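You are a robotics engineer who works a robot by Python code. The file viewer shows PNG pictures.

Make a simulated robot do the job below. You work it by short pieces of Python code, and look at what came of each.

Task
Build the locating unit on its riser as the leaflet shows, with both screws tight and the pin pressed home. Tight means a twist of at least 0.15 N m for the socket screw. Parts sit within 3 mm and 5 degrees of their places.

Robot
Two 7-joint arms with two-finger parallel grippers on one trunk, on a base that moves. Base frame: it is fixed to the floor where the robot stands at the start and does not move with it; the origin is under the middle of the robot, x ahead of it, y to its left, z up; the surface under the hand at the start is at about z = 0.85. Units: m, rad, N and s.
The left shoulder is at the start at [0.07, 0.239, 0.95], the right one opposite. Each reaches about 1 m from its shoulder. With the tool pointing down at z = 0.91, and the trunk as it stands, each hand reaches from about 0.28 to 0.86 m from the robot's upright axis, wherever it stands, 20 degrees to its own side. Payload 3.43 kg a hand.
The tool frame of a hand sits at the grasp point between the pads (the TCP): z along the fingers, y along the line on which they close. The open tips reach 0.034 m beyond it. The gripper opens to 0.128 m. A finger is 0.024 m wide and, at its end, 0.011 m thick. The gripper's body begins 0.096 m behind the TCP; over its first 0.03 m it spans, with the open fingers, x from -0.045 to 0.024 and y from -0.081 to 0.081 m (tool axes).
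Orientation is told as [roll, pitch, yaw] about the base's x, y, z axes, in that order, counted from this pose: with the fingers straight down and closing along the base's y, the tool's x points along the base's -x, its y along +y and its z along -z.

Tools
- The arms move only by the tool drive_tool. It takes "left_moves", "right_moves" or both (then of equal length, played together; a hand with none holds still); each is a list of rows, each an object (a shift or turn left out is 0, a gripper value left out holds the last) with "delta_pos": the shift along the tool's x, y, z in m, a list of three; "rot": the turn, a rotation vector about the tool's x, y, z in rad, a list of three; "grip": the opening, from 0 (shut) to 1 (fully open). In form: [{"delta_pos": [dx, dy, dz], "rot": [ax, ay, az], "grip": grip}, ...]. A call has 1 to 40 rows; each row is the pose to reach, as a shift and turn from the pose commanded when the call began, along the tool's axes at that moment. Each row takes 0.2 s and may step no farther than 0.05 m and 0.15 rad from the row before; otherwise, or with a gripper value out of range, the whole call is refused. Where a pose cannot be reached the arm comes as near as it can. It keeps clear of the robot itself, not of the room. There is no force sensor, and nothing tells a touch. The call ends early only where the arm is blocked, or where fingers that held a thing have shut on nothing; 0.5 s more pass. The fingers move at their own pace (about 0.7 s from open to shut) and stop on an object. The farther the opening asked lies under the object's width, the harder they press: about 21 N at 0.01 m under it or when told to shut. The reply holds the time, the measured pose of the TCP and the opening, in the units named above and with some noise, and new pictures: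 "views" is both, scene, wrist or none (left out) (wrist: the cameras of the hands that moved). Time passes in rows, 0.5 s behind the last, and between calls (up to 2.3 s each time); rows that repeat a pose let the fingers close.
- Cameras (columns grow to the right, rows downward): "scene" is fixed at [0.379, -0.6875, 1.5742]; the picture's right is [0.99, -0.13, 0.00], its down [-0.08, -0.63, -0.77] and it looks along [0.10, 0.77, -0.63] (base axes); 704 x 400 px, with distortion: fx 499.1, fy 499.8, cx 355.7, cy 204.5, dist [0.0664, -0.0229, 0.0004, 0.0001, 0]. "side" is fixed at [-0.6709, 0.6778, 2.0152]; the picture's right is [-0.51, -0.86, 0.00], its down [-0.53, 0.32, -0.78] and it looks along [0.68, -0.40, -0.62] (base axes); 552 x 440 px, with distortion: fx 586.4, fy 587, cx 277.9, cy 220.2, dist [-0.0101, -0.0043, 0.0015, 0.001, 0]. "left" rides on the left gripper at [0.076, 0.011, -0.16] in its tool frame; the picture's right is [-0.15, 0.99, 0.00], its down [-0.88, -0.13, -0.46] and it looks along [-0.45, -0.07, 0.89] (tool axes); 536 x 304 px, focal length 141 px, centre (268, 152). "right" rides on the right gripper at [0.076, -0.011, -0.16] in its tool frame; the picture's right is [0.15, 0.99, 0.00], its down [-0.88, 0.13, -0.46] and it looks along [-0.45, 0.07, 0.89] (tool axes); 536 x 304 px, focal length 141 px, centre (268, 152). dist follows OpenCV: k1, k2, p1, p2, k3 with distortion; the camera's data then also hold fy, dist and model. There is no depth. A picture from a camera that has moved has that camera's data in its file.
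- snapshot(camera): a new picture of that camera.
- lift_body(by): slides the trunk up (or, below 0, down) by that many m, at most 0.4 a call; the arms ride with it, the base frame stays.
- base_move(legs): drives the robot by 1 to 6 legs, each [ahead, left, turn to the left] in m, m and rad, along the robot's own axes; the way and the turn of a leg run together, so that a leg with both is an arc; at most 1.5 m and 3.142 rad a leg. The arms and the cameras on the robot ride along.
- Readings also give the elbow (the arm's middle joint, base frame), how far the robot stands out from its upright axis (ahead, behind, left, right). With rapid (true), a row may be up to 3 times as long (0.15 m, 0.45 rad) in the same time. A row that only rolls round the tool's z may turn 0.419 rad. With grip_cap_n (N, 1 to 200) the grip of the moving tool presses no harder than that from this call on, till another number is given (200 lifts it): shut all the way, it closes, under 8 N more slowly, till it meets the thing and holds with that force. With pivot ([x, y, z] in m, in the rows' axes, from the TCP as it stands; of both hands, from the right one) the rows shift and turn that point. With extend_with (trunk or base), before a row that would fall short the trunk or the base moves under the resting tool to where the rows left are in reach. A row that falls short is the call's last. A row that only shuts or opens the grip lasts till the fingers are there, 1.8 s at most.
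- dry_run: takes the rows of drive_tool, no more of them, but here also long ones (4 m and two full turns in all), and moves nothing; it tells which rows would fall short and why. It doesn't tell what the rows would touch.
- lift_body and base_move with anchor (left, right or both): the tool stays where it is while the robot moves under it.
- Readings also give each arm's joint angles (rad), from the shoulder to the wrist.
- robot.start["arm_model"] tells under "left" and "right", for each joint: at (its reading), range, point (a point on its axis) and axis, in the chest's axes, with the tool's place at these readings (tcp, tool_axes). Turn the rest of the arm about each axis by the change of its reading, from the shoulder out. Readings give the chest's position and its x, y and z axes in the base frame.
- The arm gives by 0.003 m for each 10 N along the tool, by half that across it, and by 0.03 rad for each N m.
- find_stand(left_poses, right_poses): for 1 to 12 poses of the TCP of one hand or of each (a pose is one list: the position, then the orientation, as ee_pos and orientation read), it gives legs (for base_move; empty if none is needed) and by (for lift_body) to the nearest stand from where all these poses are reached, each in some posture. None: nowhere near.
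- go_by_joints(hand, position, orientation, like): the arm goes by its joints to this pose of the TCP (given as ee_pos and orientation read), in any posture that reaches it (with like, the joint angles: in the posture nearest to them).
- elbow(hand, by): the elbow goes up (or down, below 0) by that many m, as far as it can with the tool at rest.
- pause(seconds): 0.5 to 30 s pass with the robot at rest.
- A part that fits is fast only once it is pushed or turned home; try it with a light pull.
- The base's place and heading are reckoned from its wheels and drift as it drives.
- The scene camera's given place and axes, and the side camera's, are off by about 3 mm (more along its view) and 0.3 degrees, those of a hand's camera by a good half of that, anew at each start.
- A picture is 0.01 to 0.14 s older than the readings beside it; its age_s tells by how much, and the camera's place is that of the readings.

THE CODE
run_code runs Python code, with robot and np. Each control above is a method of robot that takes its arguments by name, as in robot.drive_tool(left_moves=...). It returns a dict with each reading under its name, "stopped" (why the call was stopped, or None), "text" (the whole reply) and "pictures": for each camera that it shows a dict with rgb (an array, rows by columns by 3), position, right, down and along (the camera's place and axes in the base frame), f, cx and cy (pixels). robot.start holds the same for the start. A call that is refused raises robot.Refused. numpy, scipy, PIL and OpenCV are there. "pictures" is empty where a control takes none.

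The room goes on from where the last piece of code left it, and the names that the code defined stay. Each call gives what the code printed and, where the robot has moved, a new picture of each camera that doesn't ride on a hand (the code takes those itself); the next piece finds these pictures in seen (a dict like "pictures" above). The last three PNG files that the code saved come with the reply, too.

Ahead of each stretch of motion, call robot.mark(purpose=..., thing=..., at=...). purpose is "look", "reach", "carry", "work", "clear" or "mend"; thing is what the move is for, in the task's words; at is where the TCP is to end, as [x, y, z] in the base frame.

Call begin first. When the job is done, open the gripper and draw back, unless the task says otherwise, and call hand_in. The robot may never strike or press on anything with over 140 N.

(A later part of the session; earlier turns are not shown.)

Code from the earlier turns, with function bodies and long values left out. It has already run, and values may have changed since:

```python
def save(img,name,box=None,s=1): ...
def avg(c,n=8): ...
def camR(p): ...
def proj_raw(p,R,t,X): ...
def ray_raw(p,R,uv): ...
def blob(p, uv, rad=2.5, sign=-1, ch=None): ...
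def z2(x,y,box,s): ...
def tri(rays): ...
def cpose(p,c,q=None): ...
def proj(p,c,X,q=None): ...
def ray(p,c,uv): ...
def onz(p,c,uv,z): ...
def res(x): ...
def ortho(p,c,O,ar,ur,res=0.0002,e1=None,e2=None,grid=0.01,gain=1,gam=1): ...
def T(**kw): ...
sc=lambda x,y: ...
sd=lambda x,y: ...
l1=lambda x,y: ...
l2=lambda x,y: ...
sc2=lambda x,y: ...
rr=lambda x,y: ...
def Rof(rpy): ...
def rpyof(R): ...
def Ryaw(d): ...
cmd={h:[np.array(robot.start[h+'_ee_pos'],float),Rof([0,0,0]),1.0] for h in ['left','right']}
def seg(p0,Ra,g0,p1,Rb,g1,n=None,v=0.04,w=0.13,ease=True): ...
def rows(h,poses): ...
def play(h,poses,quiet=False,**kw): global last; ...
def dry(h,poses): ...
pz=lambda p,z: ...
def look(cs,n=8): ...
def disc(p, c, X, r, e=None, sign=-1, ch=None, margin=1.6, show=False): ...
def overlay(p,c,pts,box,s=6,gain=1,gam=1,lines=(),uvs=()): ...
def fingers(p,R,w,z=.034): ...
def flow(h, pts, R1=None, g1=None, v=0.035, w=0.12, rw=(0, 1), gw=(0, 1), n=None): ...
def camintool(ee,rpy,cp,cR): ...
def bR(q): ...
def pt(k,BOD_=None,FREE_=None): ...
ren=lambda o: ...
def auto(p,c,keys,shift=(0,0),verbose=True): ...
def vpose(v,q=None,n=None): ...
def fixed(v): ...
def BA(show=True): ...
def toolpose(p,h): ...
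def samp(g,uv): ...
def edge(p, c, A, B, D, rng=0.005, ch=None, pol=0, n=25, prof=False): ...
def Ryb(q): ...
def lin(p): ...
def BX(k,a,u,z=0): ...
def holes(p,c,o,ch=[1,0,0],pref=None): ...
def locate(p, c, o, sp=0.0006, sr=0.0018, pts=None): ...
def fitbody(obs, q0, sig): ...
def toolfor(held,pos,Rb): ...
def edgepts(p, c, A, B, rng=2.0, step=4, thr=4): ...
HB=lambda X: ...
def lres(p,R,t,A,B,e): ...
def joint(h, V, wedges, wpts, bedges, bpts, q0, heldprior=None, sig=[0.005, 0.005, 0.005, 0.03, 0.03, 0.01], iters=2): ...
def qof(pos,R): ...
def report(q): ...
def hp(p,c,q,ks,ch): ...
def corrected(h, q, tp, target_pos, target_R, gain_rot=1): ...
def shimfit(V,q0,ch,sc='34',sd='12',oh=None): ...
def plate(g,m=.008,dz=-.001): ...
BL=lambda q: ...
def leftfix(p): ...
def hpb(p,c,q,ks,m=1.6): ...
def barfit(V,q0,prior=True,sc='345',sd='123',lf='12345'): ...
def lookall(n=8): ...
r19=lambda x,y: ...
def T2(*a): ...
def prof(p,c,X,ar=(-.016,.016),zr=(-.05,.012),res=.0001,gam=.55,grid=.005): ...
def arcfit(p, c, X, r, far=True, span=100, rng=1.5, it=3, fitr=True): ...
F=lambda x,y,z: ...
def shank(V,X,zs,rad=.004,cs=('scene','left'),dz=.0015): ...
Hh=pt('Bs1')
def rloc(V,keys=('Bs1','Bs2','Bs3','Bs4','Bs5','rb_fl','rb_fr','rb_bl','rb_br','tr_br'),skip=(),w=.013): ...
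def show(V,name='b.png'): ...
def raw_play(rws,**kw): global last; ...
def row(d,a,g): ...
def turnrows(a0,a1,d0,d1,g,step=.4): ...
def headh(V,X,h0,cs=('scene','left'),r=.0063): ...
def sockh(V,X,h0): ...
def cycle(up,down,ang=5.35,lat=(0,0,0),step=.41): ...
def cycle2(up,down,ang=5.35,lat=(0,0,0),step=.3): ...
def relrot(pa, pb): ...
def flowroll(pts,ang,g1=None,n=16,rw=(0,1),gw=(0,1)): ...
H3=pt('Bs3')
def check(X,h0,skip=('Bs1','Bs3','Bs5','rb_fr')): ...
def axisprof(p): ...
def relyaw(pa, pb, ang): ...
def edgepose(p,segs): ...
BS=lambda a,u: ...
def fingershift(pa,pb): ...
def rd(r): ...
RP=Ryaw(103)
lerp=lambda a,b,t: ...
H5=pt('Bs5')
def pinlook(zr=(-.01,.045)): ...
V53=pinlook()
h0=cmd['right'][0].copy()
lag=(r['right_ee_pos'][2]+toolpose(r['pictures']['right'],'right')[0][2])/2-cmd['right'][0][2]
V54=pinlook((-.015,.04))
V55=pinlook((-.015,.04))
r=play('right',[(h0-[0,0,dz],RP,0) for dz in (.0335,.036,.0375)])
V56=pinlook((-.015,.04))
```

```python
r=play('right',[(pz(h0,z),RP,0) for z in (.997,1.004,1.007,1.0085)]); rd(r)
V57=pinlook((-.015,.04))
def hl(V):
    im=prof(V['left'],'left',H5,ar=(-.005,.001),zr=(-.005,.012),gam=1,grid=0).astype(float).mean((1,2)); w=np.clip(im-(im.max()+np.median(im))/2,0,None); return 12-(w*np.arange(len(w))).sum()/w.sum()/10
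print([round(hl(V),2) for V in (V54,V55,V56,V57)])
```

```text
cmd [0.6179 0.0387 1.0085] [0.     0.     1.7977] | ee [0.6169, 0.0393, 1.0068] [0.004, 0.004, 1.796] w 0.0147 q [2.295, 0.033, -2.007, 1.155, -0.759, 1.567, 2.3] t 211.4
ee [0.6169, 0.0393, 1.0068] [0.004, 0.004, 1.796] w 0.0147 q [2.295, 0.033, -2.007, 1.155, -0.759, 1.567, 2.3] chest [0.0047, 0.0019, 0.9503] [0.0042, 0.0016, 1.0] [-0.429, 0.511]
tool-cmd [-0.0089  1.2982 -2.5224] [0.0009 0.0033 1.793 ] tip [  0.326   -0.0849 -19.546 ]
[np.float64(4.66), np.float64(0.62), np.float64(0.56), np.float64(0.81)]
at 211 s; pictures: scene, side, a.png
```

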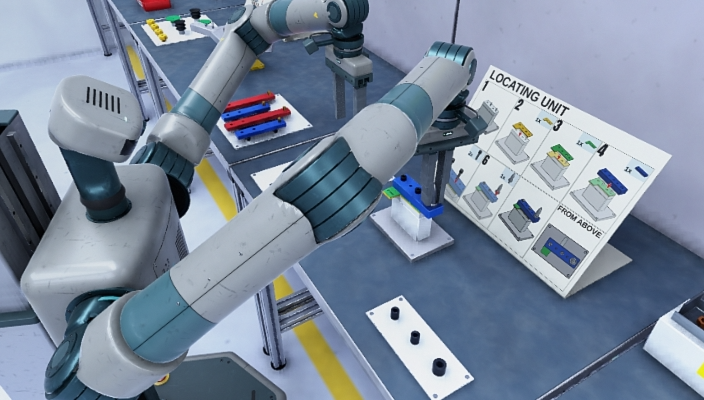

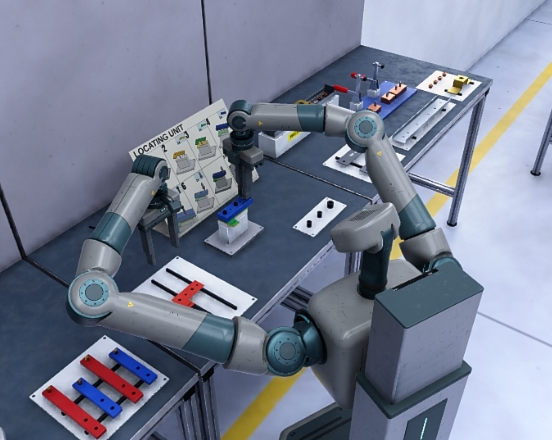

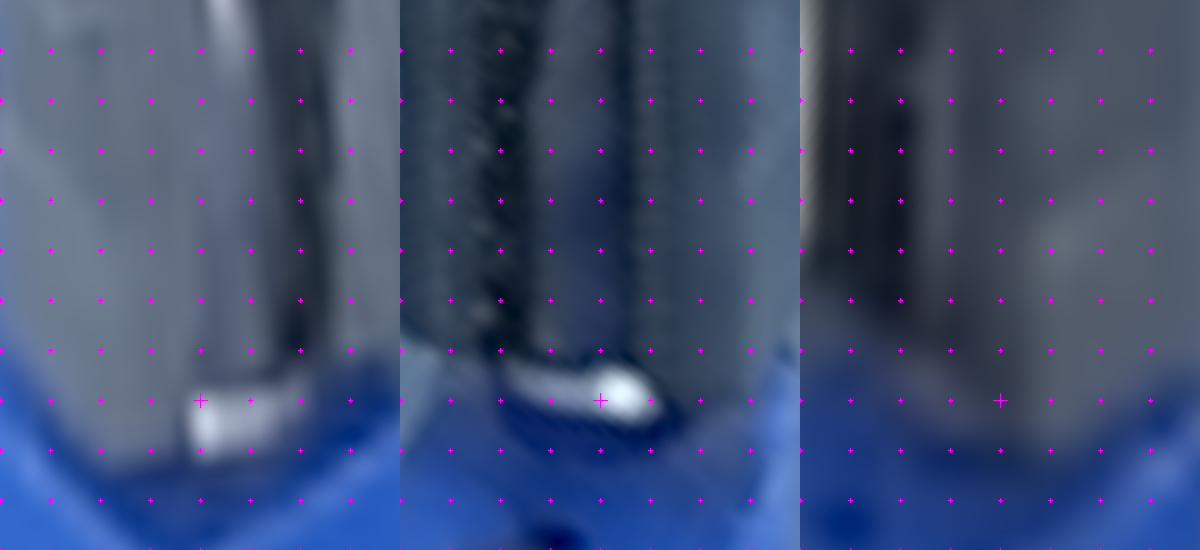

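```python
end=np.array([.52,-.13,1.12])
robot.mark(purpose='clear',thing='pin',at=end.tolist())
c0=cmd['right'][0].copy(); keep=list(cmd['right']); cmd['right'][2]=.35
path=flow('right',[pz(c0,1.062),pz(c0+(end-c0)*.25,1.10),end],RP,1.0,v=.04); cmd['right']=keep
path=[(c0,RP,.35)]+path
t=dry('right',path)['text']; assert 'every' in t
r=play('right',path); rd(r)
V60=lookall(16); show(V60)
save(np.hstack([prof(V60[c],c,H5,ar=(-.02,.02),zr=(-.02,.06),gam=.8) for c in ('scene','left','side','right')]),'a.png')
print(round(hl(V60),2),headh(V60,Hh,.007,('left',)),headh(V60,H3,.007,('left',)))
```

```text
every row is in reach
cmd [ 0.52 -0.13  1.12] [0.     0.     1.7977] | ee [0.5191, -0.1301, 1.1224] [0.0, -0.002, 1.795] w 0.1279 q [2.557, 0.412, -1.981, 1.466, -0.705, 1.733, 2.281] t 214.2
ee [0.5191, -0.1301, 1.1224] [0.0, -0.002, 1.795] w 0.1279 q [2.557, 0.412, -1.981, 1.466, -0.705, 1.733, 2.281] chest [0.0023, 0.0017, 0.9487] [0.0034, 0.001, 1.0] [-0.429, 0.511]
loc res [ 0.02 -0.03  0.01  0.   -0.    0.02 -0.06  0.01  0.03  0.1   0.05 -0.07  0.04 -0.1  -0.06  0.06] n [-0.6  0.4  0.2  0.2  0.2  0.1]
1.08 [7.26] [7.39]
at 214 s; pictures: scene, side, b.png, a.png
```

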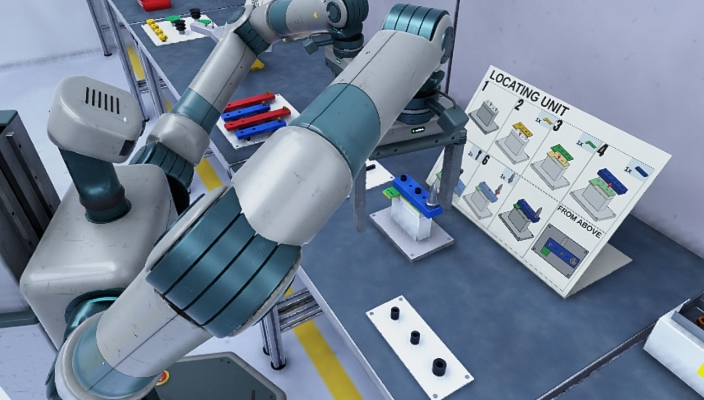

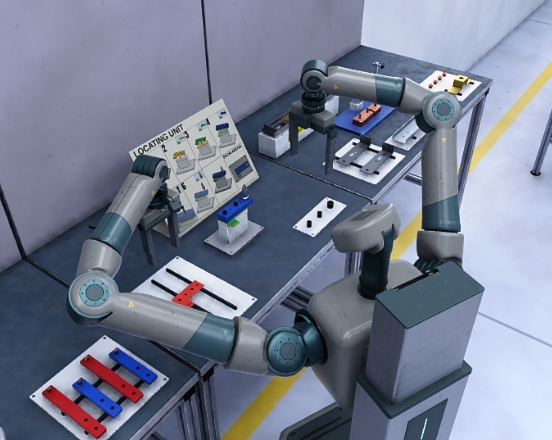

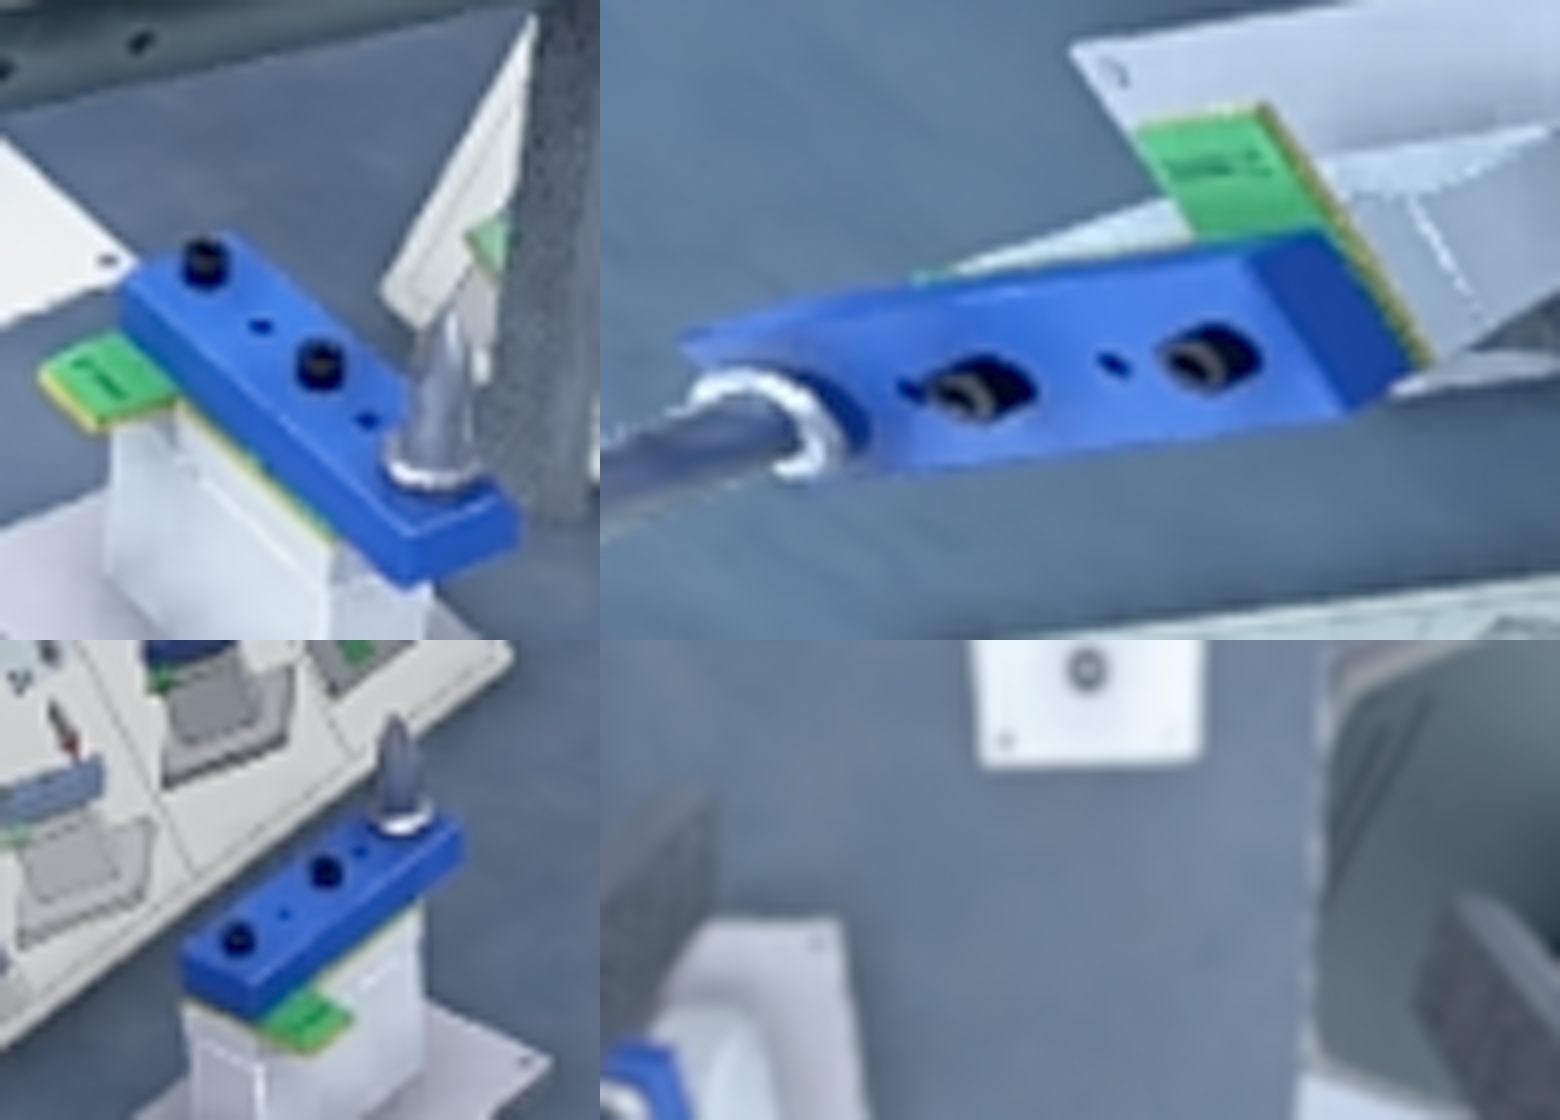

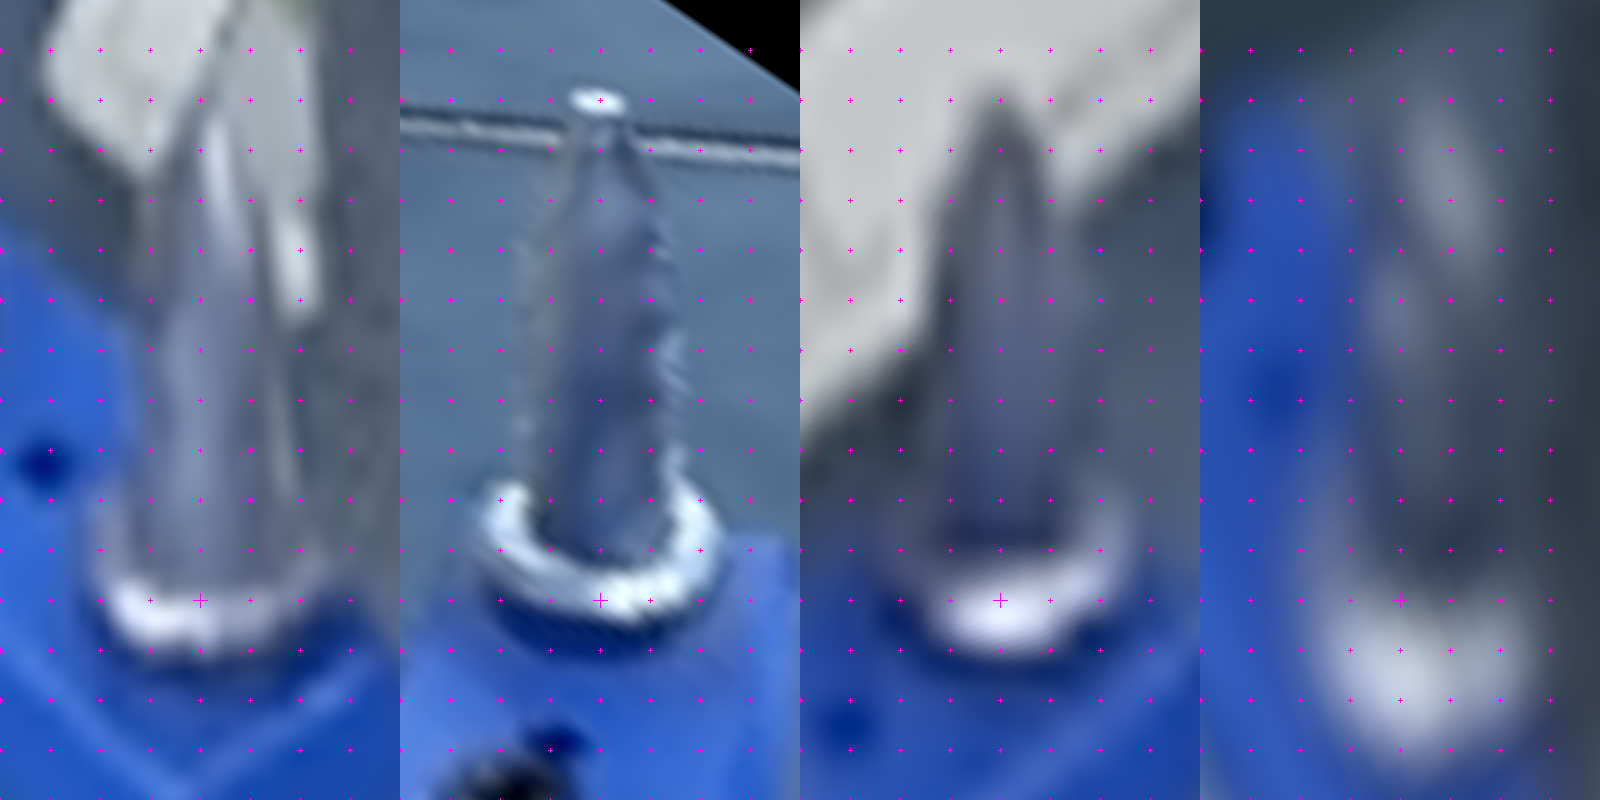

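Request:
hand_in()

```text
Handed in.
```

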